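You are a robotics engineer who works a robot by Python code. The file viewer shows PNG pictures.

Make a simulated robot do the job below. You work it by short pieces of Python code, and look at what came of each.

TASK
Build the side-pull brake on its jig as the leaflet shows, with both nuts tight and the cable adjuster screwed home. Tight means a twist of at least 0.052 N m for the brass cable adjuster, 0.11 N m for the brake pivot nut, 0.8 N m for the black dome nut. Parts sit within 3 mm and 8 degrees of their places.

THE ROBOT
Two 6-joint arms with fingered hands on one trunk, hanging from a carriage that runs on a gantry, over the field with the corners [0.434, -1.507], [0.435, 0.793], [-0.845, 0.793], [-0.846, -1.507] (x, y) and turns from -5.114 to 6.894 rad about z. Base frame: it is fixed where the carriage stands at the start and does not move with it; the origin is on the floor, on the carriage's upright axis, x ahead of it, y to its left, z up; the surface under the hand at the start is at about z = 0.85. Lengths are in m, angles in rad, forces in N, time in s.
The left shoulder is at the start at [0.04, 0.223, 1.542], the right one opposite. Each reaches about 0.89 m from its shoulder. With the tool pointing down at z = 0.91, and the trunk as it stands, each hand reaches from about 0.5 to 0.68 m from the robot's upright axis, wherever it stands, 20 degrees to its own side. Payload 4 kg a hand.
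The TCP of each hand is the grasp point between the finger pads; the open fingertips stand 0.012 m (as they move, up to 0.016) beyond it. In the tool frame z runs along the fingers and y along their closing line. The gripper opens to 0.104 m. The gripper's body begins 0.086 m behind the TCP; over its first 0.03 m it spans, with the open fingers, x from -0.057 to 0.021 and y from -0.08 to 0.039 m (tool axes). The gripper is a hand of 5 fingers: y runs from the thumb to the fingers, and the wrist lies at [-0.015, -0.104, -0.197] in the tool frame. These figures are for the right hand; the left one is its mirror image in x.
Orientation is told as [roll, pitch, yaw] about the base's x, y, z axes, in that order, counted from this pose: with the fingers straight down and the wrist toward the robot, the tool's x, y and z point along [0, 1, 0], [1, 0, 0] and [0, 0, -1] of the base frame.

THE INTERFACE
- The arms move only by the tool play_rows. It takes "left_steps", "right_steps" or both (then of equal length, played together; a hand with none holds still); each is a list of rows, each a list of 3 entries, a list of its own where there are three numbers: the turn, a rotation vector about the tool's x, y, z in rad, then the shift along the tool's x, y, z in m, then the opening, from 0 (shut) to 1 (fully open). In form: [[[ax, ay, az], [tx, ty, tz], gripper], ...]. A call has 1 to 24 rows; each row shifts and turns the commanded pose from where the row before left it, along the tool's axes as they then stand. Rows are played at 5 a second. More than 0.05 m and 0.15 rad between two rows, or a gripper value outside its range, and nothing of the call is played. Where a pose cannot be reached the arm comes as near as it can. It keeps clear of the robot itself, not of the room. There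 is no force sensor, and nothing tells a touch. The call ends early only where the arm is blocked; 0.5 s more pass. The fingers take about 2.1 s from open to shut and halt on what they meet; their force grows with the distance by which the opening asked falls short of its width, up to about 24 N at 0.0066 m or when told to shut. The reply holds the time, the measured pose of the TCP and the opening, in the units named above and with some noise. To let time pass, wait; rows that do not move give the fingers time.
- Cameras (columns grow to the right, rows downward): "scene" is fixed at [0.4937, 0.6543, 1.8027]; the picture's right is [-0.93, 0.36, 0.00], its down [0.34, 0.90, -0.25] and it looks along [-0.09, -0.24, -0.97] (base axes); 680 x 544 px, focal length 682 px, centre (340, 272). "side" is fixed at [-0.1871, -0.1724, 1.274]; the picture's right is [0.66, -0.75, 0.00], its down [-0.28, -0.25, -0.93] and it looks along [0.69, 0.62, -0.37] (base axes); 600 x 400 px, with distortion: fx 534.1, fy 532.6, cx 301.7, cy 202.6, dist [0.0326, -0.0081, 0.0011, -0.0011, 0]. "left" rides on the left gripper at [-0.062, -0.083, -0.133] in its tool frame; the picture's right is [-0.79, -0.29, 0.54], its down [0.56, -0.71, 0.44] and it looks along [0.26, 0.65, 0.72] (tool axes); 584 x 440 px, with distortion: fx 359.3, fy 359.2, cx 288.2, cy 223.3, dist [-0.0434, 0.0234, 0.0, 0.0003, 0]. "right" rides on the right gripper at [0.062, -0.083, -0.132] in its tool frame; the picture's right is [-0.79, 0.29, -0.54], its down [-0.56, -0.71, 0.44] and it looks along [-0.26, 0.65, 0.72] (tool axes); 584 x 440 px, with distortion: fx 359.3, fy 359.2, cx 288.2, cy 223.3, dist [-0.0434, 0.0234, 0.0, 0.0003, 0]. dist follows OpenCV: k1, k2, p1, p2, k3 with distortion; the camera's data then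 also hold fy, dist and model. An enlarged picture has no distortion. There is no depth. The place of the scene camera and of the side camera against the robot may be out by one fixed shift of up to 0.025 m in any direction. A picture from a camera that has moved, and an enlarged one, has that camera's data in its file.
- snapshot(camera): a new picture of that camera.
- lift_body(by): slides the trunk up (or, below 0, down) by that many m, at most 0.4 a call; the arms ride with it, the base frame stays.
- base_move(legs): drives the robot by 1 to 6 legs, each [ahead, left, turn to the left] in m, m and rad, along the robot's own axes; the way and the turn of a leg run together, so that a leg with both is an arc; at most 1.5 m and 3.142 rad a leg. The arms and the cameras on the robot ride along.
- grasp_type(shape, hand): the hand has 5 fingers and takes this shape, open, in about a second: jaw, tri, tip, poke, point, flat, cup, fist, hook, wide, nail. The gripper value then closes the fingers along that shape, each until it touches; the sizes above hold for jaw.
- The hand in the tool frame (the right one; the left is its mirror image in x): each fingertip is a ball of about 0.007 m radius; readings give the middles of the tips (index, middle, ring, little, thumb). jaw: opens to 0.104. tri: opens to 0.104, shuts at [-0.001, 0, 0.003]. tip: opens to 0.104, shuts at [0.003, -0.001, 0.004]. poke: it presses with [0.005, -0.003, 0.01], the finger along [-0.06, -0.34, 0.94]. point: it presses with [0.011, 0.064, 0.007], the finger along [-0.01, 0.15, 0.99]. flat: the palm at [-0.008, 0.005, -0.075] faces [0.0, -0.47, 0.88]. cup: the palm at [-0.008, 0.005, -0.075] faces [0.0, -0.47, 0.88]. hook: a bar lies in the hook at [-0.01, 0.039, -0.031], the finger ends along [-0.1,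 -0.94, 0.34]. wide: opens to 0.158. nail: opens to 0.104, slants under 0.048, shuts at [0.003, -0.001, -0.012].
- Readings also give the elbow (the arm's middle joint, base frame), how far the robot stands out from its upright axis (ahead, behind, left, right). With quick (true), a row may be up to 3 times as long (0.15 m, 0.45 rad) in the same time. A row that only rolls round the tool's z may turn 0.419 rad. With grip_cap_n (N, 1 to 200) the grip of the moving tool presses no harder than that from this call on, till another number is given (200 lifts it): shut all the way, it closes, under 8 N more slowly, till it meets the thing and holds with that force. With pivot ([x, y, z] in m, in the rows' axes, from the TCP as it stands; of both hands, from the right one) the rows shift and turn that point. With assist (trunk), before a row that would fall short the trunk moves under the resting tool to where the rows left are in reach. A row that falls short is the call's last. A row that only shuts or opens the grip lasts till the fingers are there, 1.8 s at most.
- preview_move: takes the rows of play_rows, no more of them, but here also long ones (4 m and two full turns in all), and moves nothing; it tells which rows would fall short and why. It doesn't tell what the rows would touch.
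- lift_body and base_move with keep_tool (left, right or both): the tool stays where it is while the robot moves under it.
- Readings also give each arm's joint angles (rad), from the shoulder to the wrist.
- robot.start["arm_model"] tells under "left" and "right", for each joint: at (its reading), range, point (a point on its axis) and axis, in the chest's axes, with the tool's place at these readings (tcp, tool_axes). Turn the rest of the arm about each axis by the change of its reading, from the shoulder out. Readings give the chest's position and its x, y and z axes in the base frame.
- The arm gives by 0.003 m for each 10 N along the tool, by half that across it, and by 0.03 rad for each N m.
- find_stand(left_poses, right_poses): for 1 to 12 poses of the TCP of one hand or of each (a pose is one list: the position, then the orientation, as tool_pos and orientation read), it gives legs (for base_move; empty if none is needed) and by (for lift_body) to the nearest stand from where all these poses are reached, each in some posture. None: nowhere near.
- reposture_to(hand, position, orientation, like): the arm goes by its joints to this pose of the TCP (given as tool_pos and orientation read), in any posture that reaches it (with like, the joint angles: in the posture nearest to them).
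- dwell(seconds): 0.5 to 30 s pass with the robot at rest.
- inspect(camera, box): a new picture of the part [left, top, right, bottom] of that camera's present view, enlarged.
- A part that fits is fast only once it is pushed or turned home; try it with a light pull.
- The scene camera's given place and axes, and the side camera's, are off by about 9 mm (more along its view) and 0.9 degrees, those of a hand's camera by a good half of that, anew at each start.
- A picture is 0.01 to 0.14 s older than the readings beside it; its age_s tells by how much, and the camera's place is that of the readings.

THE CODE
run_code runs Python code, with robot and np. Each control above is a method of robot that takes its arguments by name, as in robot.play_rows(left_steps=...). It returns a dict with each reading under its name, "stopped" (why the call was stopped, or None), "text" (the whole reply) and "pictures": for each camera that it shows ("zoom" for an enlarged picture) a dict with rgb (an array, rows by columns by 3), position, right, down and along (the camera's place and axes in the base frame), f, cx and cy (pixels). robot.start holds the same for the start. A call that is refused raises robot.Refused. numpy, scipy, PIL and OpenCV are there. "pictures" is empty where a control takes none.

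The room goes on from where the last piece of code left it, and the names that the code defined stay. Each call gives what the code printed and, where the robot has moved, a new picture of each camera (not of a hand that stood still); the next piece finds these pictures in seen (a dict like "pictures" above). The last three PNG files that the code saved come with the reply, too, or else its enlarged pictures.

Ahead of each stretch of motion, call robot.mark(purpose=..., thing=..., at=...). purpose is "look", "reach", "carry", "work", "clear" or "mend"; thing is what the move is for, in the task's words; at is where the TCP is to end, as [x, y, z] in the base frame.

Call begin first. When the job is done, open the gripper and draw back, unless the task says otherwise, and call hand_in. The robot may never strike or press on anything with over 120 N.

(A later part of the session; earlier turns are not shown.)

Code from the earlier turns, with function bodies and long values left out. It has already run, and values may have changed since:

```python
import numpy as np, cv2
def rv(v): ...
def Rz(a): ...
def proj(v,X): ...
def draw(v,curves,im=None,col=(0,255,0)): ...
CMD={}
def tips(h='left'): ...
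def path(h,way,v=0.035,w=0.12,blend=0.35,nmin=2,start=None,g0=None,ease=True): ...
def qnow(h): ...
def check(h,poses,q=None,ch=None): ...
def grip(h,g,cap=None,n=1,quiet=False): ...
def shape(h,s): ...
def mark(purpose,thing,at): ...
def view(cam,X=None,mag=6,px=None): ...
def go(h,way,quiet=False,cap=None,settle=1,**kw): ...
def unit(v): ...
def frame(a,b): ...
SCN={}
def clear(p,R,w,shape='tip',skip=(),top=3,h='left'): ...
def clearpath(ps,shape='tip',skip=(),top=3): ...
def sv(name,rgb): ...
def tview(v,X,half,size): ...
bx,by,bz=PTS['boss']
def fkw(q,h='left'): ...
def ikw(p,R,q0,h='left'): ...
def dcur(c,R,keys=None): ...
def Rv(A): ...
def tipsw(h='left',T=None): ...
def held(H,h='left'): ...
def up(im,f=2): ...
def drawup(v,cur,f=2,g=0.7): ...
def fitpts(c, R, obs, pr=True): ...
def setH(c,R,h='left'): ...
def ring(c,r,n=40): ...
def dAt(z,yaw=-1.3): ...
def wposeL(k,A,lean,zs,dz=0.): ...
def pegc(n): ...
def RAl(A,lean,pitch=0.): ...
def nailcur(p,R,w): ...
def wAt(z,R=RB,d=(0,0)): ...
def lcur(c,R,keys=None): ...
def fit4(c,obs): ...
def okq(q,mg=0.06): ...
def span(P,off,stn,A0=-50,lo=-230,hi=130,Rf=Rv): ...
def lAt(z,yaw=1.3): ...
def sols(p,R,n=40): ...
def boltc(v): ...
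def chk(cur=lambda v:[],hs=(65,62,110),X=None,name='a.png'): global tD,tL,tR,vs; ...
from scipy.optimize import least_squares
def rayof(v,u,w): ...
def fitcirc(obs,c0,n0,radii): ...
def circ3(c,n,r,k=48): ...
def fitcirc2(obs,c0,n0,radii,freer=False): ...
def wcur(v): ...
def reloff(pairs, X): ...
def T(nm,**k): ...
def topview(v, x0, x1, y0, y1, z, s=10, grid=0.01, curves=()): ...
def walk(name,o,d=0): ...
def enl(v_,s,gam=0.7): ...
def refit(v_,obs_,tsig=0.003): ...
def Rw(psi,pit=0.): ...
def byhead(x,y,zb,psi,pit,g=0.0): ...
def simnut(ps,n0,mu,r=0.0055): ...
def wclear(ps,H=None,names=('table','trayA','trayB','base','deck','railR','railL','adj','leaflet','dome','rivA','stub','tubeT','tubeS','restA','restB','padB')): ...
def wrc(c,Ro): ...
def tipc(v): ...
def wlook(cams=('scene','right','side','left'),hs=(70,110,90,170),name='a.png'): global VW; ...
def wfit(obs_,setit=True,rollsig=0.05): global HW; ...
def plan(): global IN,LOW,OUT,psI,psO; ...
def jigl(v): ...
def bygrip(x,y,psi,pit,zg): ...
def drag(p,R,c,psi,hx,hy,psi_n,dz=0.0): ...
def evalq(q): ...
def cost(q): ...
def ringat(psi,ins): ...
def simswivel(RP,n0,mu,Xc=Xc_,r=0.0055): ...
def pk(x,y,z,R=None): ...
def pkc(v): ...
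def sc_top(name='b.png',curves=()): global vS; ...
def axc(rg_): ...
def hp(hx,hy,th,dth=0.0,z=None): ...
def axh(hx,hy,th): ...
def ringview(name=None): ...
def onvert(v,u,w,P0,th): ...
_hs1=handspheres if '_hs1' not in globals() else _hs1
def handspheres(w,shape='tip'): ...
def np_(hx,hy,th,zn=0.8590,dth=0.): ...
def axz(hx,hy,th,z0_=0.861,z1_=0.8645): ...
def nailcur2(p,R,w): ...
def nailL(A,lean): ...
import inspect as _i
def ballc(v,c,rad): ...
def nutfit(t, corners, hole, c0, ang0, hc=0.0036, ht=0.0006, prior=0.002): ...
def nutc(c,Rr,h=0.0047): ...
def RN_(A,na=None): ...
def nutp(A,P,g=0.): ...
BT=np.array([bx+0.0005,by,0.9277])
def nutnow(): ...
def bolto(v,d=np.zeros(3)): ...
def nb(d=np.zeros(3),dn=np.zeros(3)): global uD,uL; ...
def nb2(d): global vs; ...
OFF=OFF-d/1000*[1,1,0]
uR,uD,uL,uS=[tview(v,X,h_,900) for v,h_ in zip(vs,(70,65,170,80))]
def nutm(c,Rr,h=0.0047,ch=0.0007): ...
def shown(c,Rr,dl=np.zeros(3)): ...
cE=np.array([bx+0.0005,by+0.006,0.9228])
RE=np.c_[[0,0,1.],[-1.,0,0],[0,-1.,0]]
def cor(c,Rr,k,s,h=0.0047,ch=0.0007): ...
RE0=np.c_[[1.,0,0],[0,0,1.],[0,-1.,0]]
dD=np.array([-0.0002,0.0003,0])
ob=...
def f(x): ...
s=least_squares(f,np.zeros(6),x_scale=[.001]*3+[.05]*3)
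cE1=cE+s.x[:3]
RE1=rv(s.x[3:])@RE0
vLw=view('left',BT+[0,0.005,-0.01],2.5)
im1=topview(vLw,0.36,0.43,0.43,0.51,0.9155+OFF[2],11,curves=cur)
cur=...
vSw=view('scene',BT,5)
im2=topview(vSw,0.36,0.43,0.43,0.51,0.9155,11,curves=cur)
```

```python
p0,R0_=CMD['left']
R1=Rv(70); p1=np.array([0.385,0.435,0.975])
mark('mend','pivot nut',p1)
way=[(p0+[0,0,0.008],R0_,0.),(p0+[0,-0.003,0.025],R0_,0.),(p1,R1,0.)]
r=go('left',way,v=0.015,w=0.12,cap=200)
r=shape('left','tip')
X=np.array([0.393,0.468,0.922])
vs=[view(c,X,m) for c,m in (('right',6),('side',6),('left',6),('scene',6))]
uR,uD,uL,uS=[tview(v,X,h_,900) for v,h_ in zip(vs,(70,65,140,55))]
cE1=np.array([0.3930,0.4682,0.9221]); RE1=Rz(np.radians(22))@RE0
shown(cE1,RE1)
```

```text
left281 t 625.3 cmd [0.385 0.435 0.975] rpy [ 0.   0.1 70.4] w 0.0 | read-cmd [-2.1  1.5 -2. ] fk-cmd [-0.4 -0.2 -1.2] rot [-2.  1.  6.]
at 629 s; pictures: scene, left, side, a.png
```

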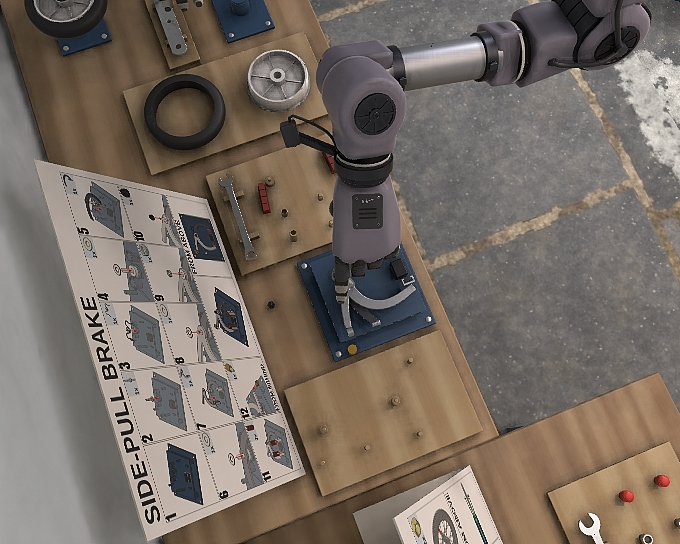

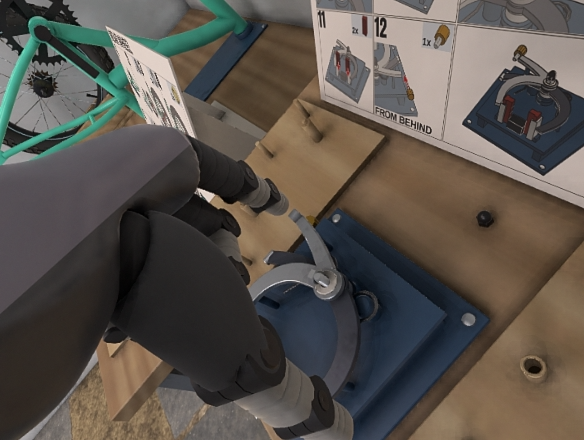

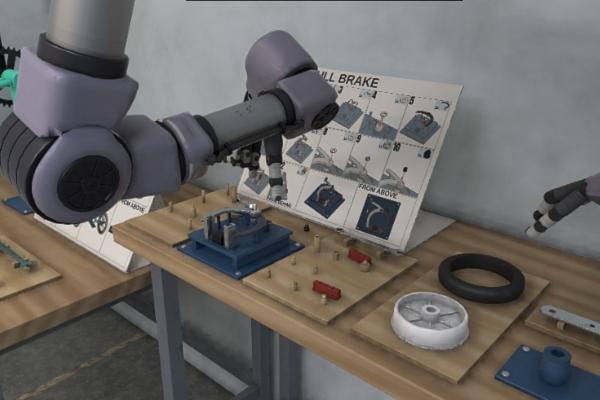

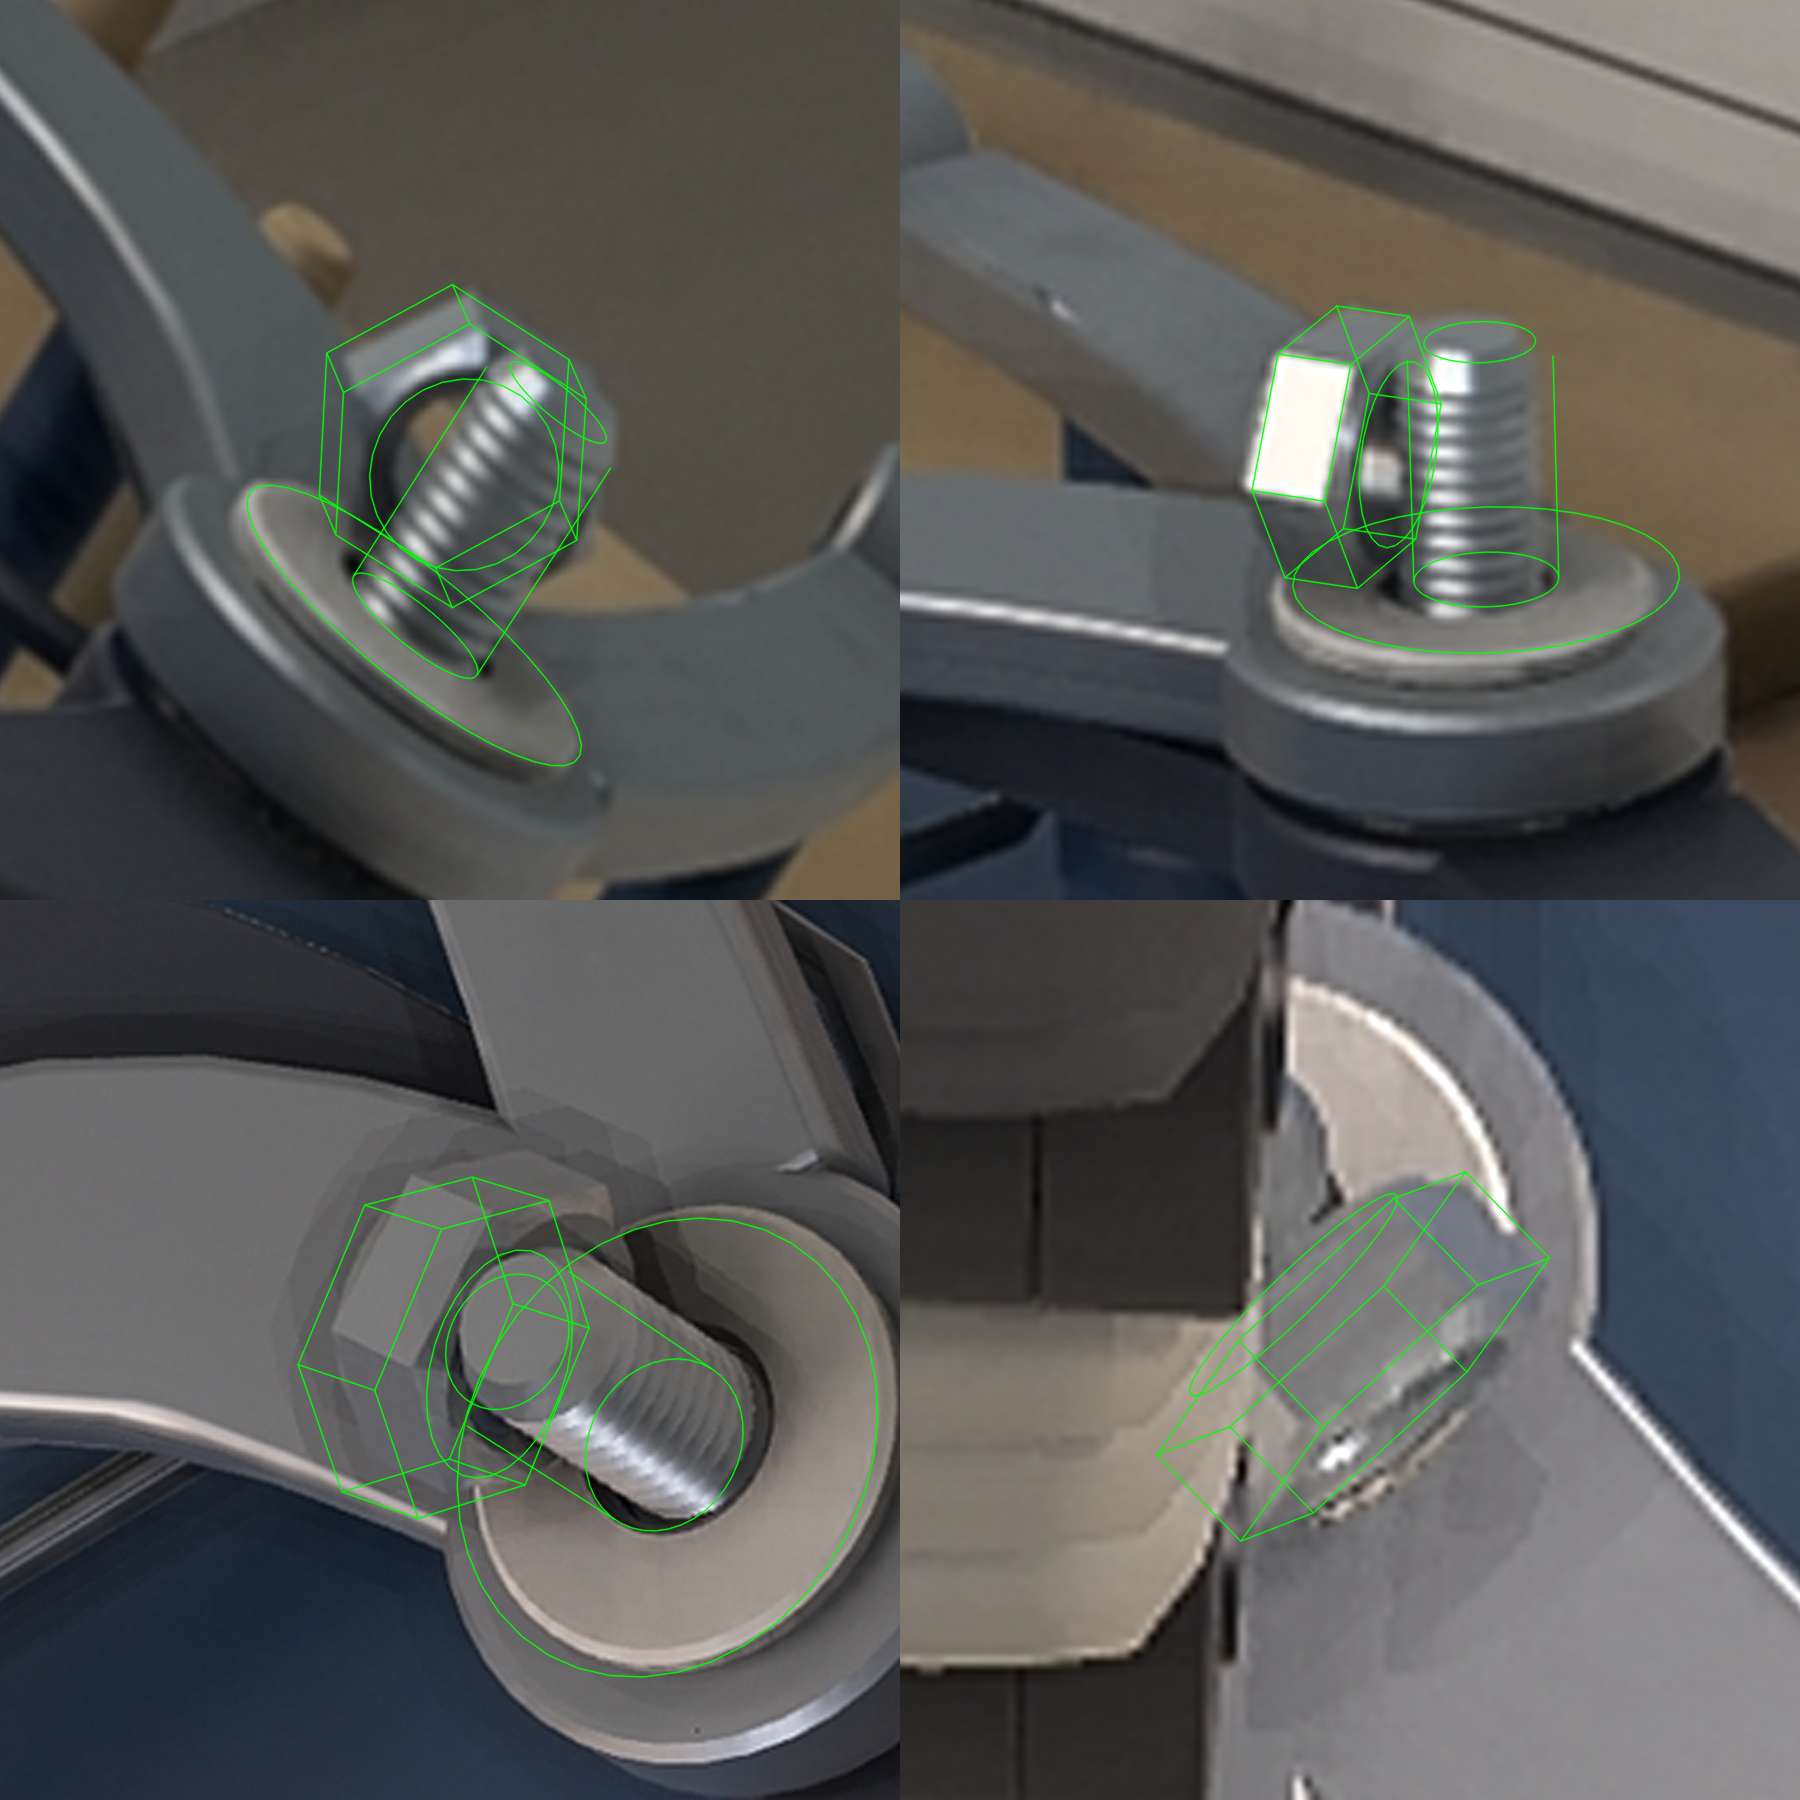

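```python
sh=np.array([14,-14.])
ob=[(uD,2,-1,378+9,357+3),(uD,2,1,452+9,363+3),(uD,3,1,425+9,503+3),(uD,3,-1,348+9,490+3),(uL,2,-1,333-14,430+14),(uL,2,1,412-14,465+14),(uL,1,-1,412-14,277+14),(uL,0,-1,523-14,250+14),(uL,0,1,607-14,290+14),(uR,3,-1,340,362),(uR,2,-1,472,290),(uR,2,1,485,330)]
def f(x):
    c=cE1+x[:3]; Rr=rv(x[3:6])@RE1
    return np.r_[np.concatenate([(np.array(proj(v,cor(c,Rr,k,s,ch=0.0007+x[6])))-[u,w])/6 for v,k,s,u,w in ob]),x[3:5]/0.05]
s=least_squares(f,np.zeros(7),x_scale=[.001]*3+[.05]*3+[.001]); cE2=cE1+s.x[:3]; RE2=rv(s.x[3:6])@RE1
print((s.fun*6).round(0),cE2,np.degrees(s.x[3:6]),s.x[6])
print(tips('left'))
for w_ in (0.011,0.018):
    S=handspheres(w_,'tip'); print(w_,S['index'][0],S['thumb'][0])
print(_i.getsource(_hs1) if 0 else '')
```

```text
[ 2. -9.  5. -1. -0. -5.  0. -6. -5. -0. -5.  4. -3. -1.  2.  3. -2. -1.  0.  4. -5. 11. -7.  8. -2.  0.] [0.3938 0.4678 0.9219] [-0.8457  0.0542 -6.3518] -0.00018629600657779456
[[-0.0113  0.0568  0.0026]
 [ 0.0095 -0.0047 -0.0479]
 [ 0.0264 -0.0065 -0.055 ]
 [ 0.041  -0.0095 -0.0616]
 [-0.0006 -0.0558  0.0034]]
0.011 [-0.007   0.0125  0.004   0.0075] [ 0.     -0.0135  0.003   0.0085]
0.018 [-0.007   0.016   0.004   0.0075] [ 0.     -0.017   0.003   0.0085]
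at 629 s; pictures: none, as the robot has not moved
```

```python
def shown2(c,Rr,dl):
    ims=[]
    for v,d_,h_ in ((vs[0],0,45),(vs[1],0,42),(vs[2],dl,90),(vs[3],0,38)):
        t=tview(v,c+d_,h_,450); ims.append(np.vstack([draw(t,[]),draw(t,nutm(c+d_,Rr,ch=0.0006))]))
    sv('a.png',np.hstack(ims))
dl=reloff([(uL,(14,-14),(0,0))],X)[0]/1000
shown2(cE2,RE2,dl)
```

```text
at 629 s; pictures: a.png
```

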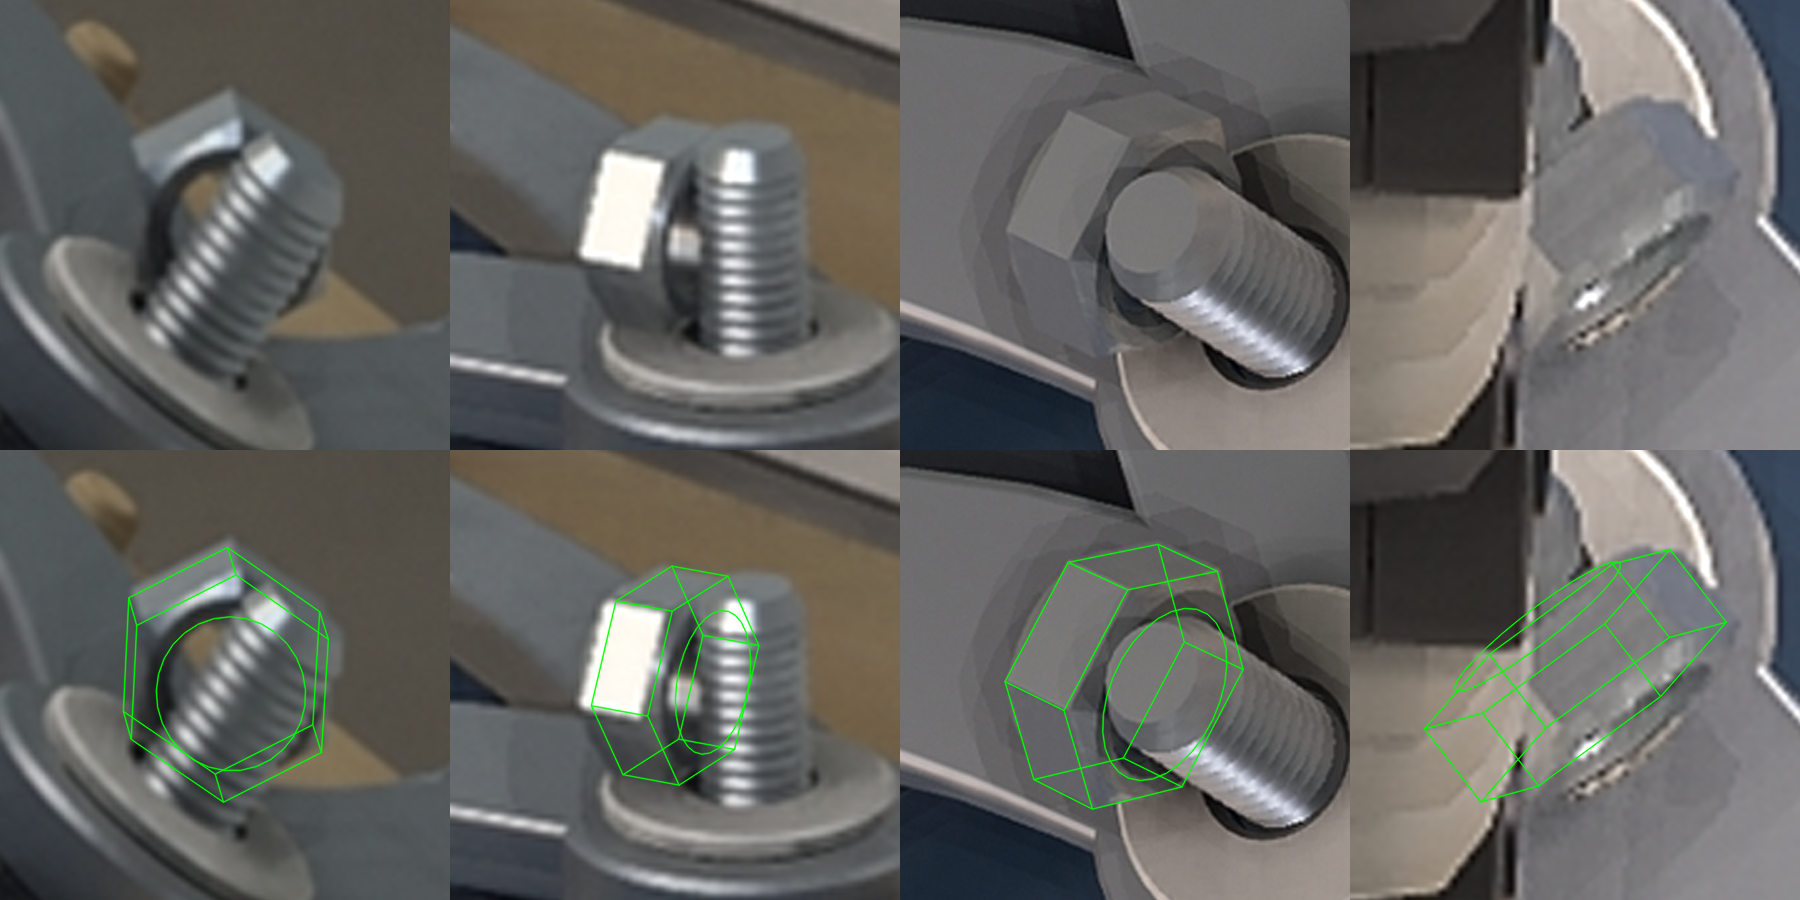

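```python
cE=np.array([0.3937,0.4682,0.9221]); 
TI=np.array([-0.007,0.0128,0.004]); TT=np.array([0,-0.0135,0.003]); TA=unit(TI-TT); TC=TT+TA*(np.linalg.norm(TI-TT)/2+0.0003)
def tipR(A,lean):
    # lean>0: hand leans to its +x side (curled fingers low); <0: camera side low
    a=np.array([np.cos(np.radians(A)),np.sin(np.radians(A)),0])
    F=frame(a,np.array([0,0,-1.]))@frame(TA,np.array([0,0,1.])).T
    return rv(-a*np.radians(lean))@F
print(tipR(20,0).round(2)); print(tipR(20,-45).round(2))
q0=qnow('left')
CAMP=np.array([-0.062,-0.083,-0.133])
for lean in (-65,-55,-45,45,55):
    R=tipR(20,lean); p=cE+[0,0,0.0012]-R@TC; q=ikw(p,R,q0)
    print(lean,q.round(2),okq(q),round(np.linalg.norm(fkw(q)[0]-p)*1000,1),clear(p,R,0.012,'tip',top=5),'cam',(p+R@CAMP).round(3),'wrist',(p+R@[0.015,-0.104,-0.197]).round(3))
for lean in (25,35,45):
  q=q0; out=[]
  for A in range(120,-131,-20):
    R=tipR(A,lean); p=BT+[0,0,0.002]-R@TC; q=ikw(p,R,q)
    out.append((A,int(okq(q)),round(q[4],2)))
  print(lean,out)
```

```text
[[-0.57  0.82  0.03]
 [ 0.82  0.57  0.01]
 [-0.01  0.04 -1.  ]]
[[-0.48  0.85 -0.21]
 [ 0.56  0.48  0.68]
 [ 0.68  0.21 -0.71]]
-65 [-0.24  0.04  1.37 -1.5  -1.17  0.88] True 0.0 [(0.3, 'thumb', 'hub'), (2.0, 'index', 'hub'), (3.1, 'thumb', 'bolt'), (3.3, 'index', 'lev'), (3.5, 'thumb', 'lt0')] cam [0.381 0.299 0.909] wrist [0.35  0.259 0.998]
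-55 [-0.28  0.06  1.51 -1.31 -1.12  0.83] True 0.0 [(0.3, 'thumb', 'hub'), (2.0, 'index', 'hub'), (3.1, 'thumb', 'bolt'), (3.3, 'index', 'lev'), (3.5, 'thumb', 'lt0')] cam [0.381 0.299 0.936] wrist [0.345 0.274 1.029]
-45 [-0.31  0.09  1.63 -1.1  -1.09  0.78] True 0.0 [(0.3, 'thumb', 'hub'), (2.0, 'index', 'hub'), (3.1, 'thumb', 'bolt'), (3.3, 'index', 'lev'), (3.5, 'thumb', 'lt0')] cam [0.379 0.303 0.963] wrist [0.338 0.293 1.056]
45 [-0.72  1.    1.78  1.33 -0.14  0.64] True 0.0 [(0.5, 'thumb', 'hub'), (1.9, 'index', 'hub'), (3.1, 'thumb', 'bolt'), (3.3, 'index', 'lev'), (3.6, 'thumb', 'lt0')] cam [0.314 0.482 1.073] wrist [0.243 0.554 1.068]
55 [-0.61  1.06  1.54  2.57 -0.36 -0.41] True 0.0 [(0.5, 'thumb', 'hub'), (1.9, 'index', 'hub'), (3.1, 'thumb', 'bolt'), (3.3, 'index', 'lev'), (3.7, 'thumb', 'lt0')] cam [0.306 0.505 1.064] wrist [0.235 0.576 1.043]
25 [(120, 1, np.float64(-1.72)), (100, 1, np.float64(-1.49)), (80, 1, np.float64(-1.25)), (60, 1, np.float64(-0.99)), (40, 1, np.float64(-0.71)), (20, 1, np.float64(-0.46)), (0, 1, np.float64(-0.37)), (-20, 1, np.float64(-0.58)), (-40, 1, np.float64(-0.99)), (-60, 1, np.float64(-1.38)), (-80, 1, np.float64(-1.71)), (-100, 0, np.float64(-1.96)), (-120, 0, np.float64(-2.01))]
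35 [(120, 1, np.float64(-1.55)), (100, 1, np.float64(-1.3)), (80, 1, np.float64(-1.03)), (60, 1, np.float64(-0.74)), (40, 1, np.float64(-0.44)), (20, 1, np.float64(-0.26)), (0, 1, np.float64(-0.35)), (-20, 1, np.float64(-0.79)), (-40, 1, np.float64(-1.24)), (-60, 1, np.float64(-1.61)), (-80, 1, np.float64(-1.89)), (-100, 0, np.float64(-2.01)), (-120, 0, np.float64(-2.01))]
45 [(120, 1, np.float64(-1.38)), (100, 1, np.float64(-1.1)), (80, 1, np.float64(-0.81)), (60, 1, np.float64(-0.49)), (40, 1, np.float64(-0.15)), (20, 1, np.float64(0.3)), (0, 1, np.float64(0.75)), (-20, 1, np.float64(1.18)), (-40, 1, np.float64(1.53)), (-60, 1, np.float64(1.76)), (-80, 0, np.float64(1.87)), (-100, 0, np.float64(1.95)), (-120, 0, np.float64(2.01))]
at 629 s; pictures: none, as the robot has not moved
```

```python
Rp=tipR(20,-60); pp=cE+[0,0,0.0012]-Rp@TC
p0,R0_=CMD['left']
way=[(np.array([0.390,0.455,0.965]),tipR(35,-35),0.35),(pp+[0,0,0.022],Rp,0.2),(pp+[0,0,0.010],Rp,0.2)]
ps=path('left',way,v=0.015,w=0.12)
q,_=check('left',ps); print(len(ps),q[::4].round(2),_)
print(clearpath(ps,'tip',top=4))
mark('mend','pivot nut',pp)
r=go('left',way,v=0.015,w=0.12)
print(tips('left')[[0,4]])
def see4(X,cur,hs=(80,70,150,70),mags=(6,6,5,6),size=900,name='a.png'):
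    global vs,uR,uD,uL,uS
    vs=[view(c,X,m) for c,m in zip(('right','side','left','scene'),mags)]
    uR,uD,uL,uS=[tview(v,X,h_,size) for v,h_ in zip(vs,hs)]
    sv(name,np.vstack([np.hstack([draw(uR,cur(uR)),draw(uD,cur(uD))]),np.hstack([draw(uL,cur(uL)),draw(uS,cur(uS))])]))
def balls(v,d=0):
    pr,Rr=CMD['left']; tp=tips('left'); return [ballc(v,pr+Rr@tp[0]+d,0.0071),ballc(v,pr+Rr@tp[4]+d,0.0078)]
RE=Rz(np.radians(20))@RE0
see4(cE+[0,0,0.005],lambda v:balls(v)+nutm(cE,RE),hs=(120,100,220,110))
```

```text
14 [[-0.32  0.22  2.06 -0.42 -1.55  1.23]
 [-0.25  0.11  1.91 -0.72 -1.47  0.91]
 [-0.24  0.04  1.72 -1.05 -1.31  0.74]
 [-0.27  0.05  1.5  -1.39 -1.15  0.8 ]] 0.43652749765513726
[(7.5, 'thumb', 'bolt', 13), (10.0, 'thumb', 'hub', 13), (10.5, 'index', 'bolt', 13), (12.9, 'thumb', 'lt0', 13)]
left283 t 633.6 cmd [0.3932 0.4667 0.938 ] rpy [ 59.  -14.   25.9] w 0.0206 | read-cmd [-0.8  1.8 -1.5] fk-cmd [-0.   0.1 -0.7] rot [ 1. -2.  2.] 
[[-0.0072  0.0159  0.0034]
 [ 0.0005 -0.018   0.0024]]
at 634 s; pictures: scene, left, side, a.png
```

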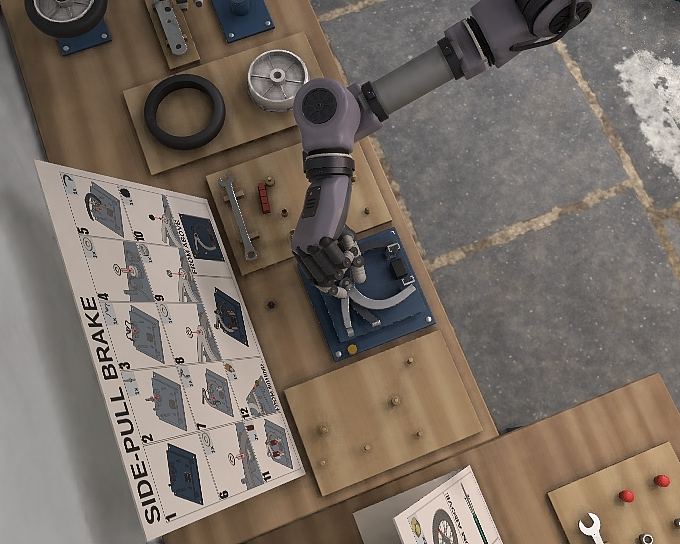

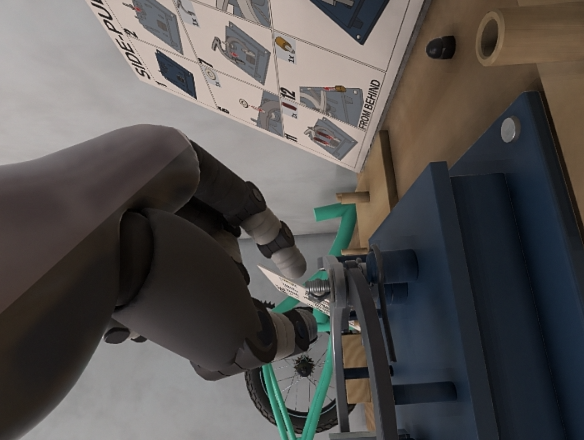

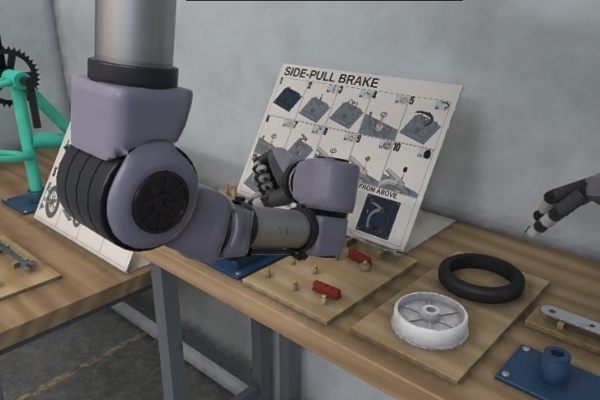

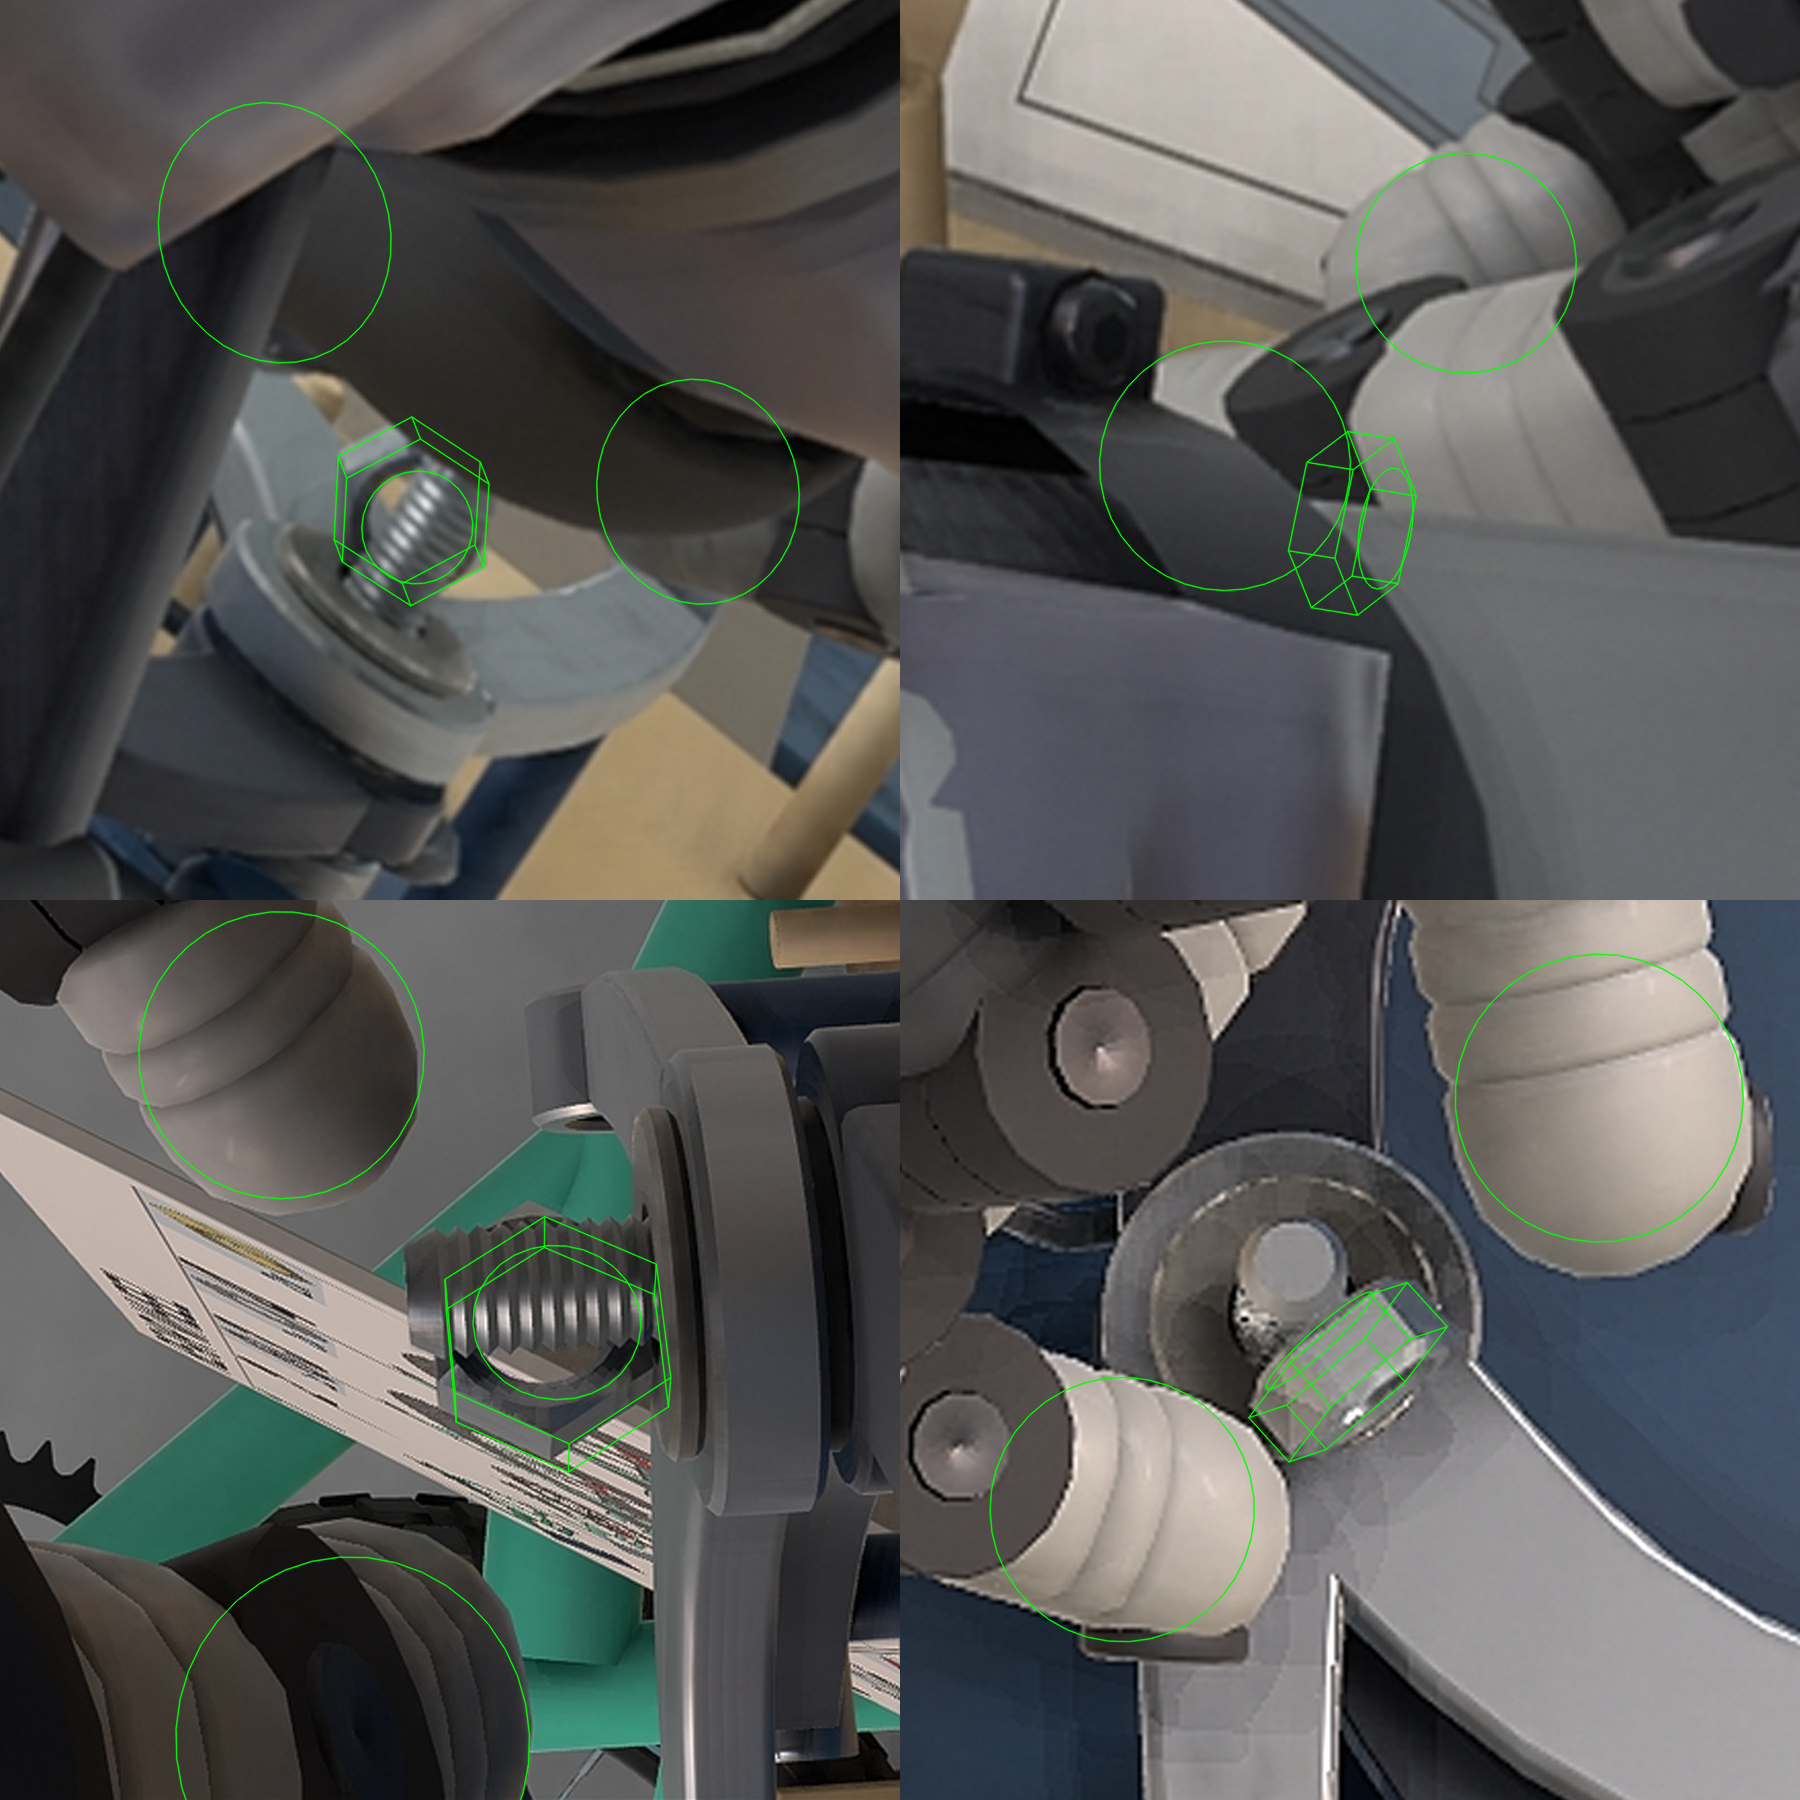

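```python
pr,Rr=CMD['left']; tp=tips('left'); I_,T_=pr+Rr@tp[0],pr+Rr@tp[4]
a_=unit(I_-T_); mid=(I_+T_)/2+a_*0.0003
print(mid,a_,np.degrees(np.arctan2(a_[1],a_[0])))
nP=np.array([-np.sin(np.radians(20)),np.cos(np.radians(20)),0]); aP=np.array([nP[1],-nP[0],0])
act=nP*0.0012-aP*0.0002+[0,0,-0.0006]
pp=pr+(cE+[0,0,0.0012]-mid-act); print(pp)
r=go('left',[(pp+[0,0,0.004],Rp,0.2),(pp,Rp,0.2)],v=0.003)
see4(cE,lambda v:balls(v)+nutm(cE,RE),hs=(120,100,220,110))
```

```text
[0.3932 0.4675 0.9336] [0.9351 0.3526 0.0358] 20.659238651491634
[0.3943 0.4663 0.9284]
left284 t 635.0 cmd [0.3943 0.4663 0.9284] rpy [ 59.  -14.   25.8] w 0.0218 | read-cmd [-1.7  3.2 -3. ] fk-cmd [-0.9  0.6 -2.4] rot [ 1. -2. -0.]
at 635 s; pictures: scene, left, side, a.png
```

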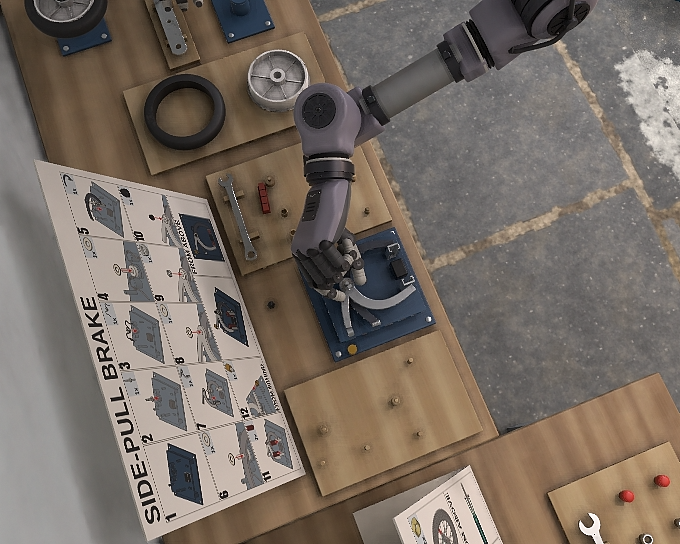

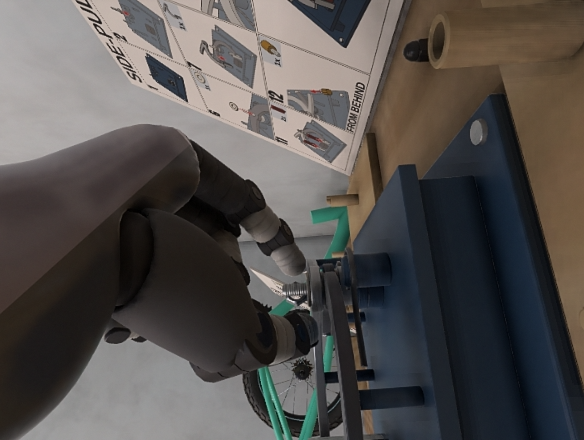

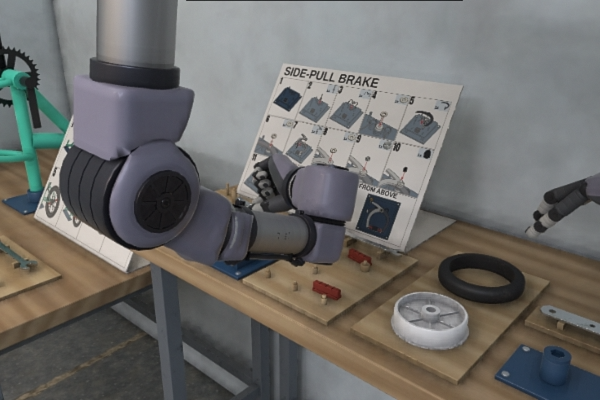

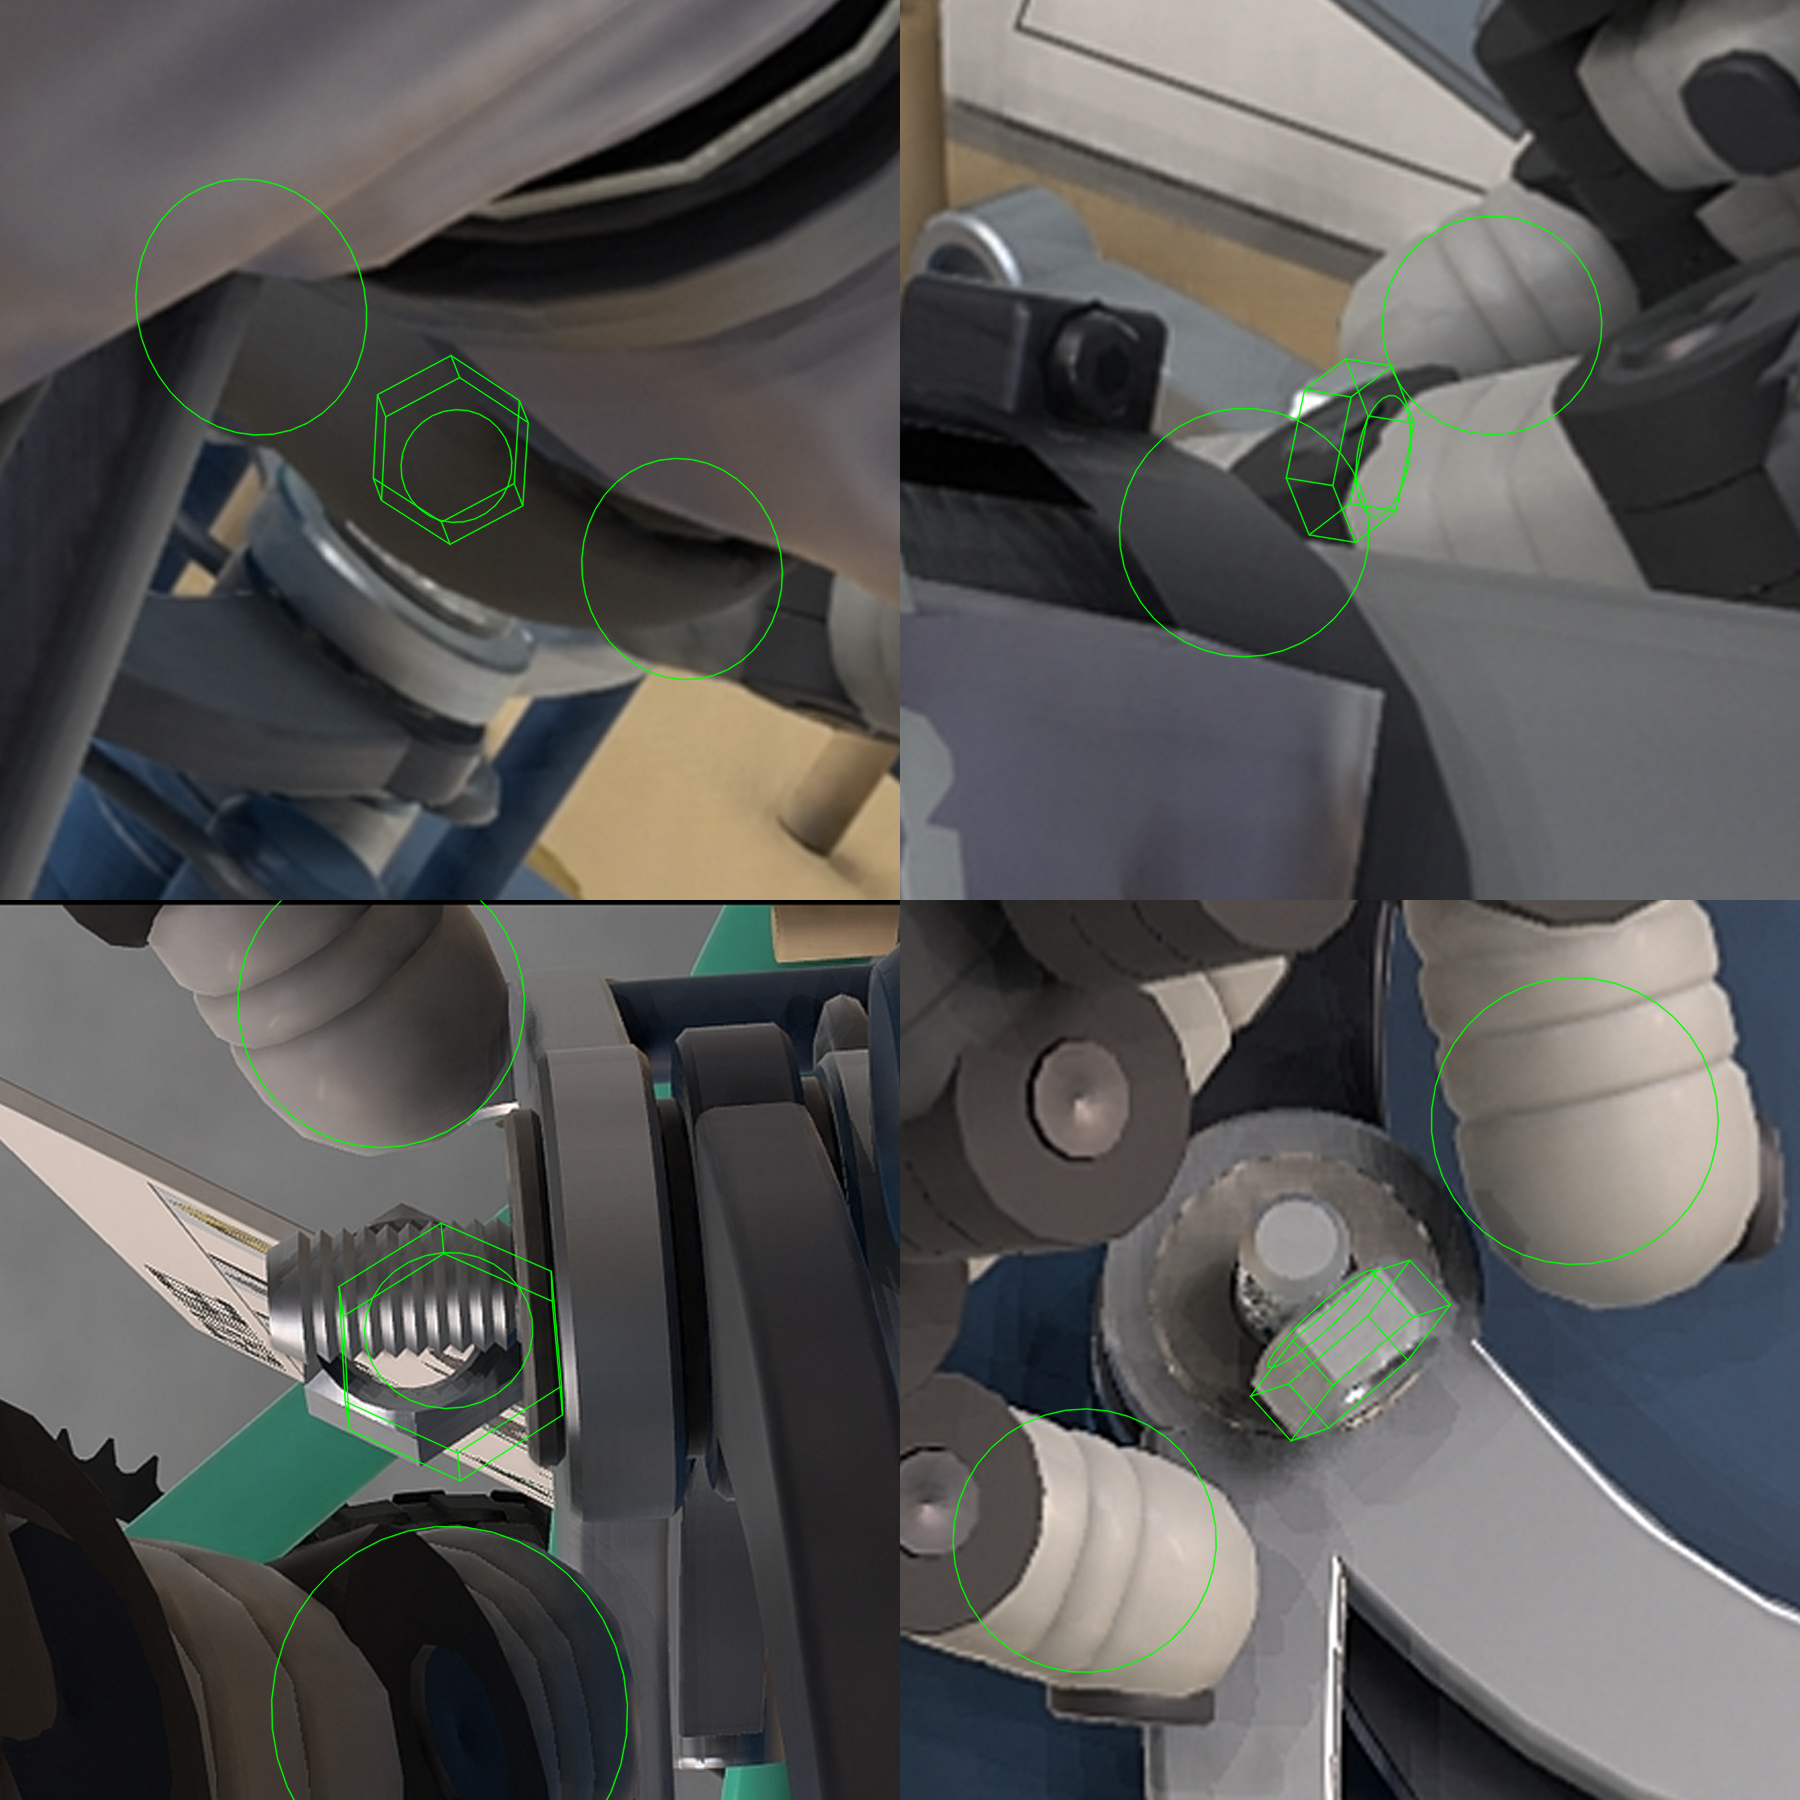

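```python
pp=pp+[0,0,0.0010]-nP*0.0009+aP*0.0003
r=go('left',[(pp,Rp,0.2)],v=0.003,settle=0)
r=grip('left',0.15,cap=3,n=2)
see4(cE,lambda v:balls(v)+nutm(cE,RE),hs=(120,100,220,110))
```

```text
left285 t 635.8 cmd [0.3949 0.4656 0.9294] rpy [ 59.  -14.   25.8] w 0.0218 | read-cmd [-1.1  1.8 -1.9] fk-cmd [-0.2  0.2 -1.5] rot [ 1. -2. -0.] 
left286 t 637.1 cmd [0.3949 0.4656 0.9294] rpy [ 59.  -14.   25.8] w 0.0169 | read-cmd [-1.1  2.  -2. ] fk-cmd [-0.2  0.2 -1.5] rot [ 1. -2. -0.]
at 637 s; pictures: scene, left, side, a.png
```

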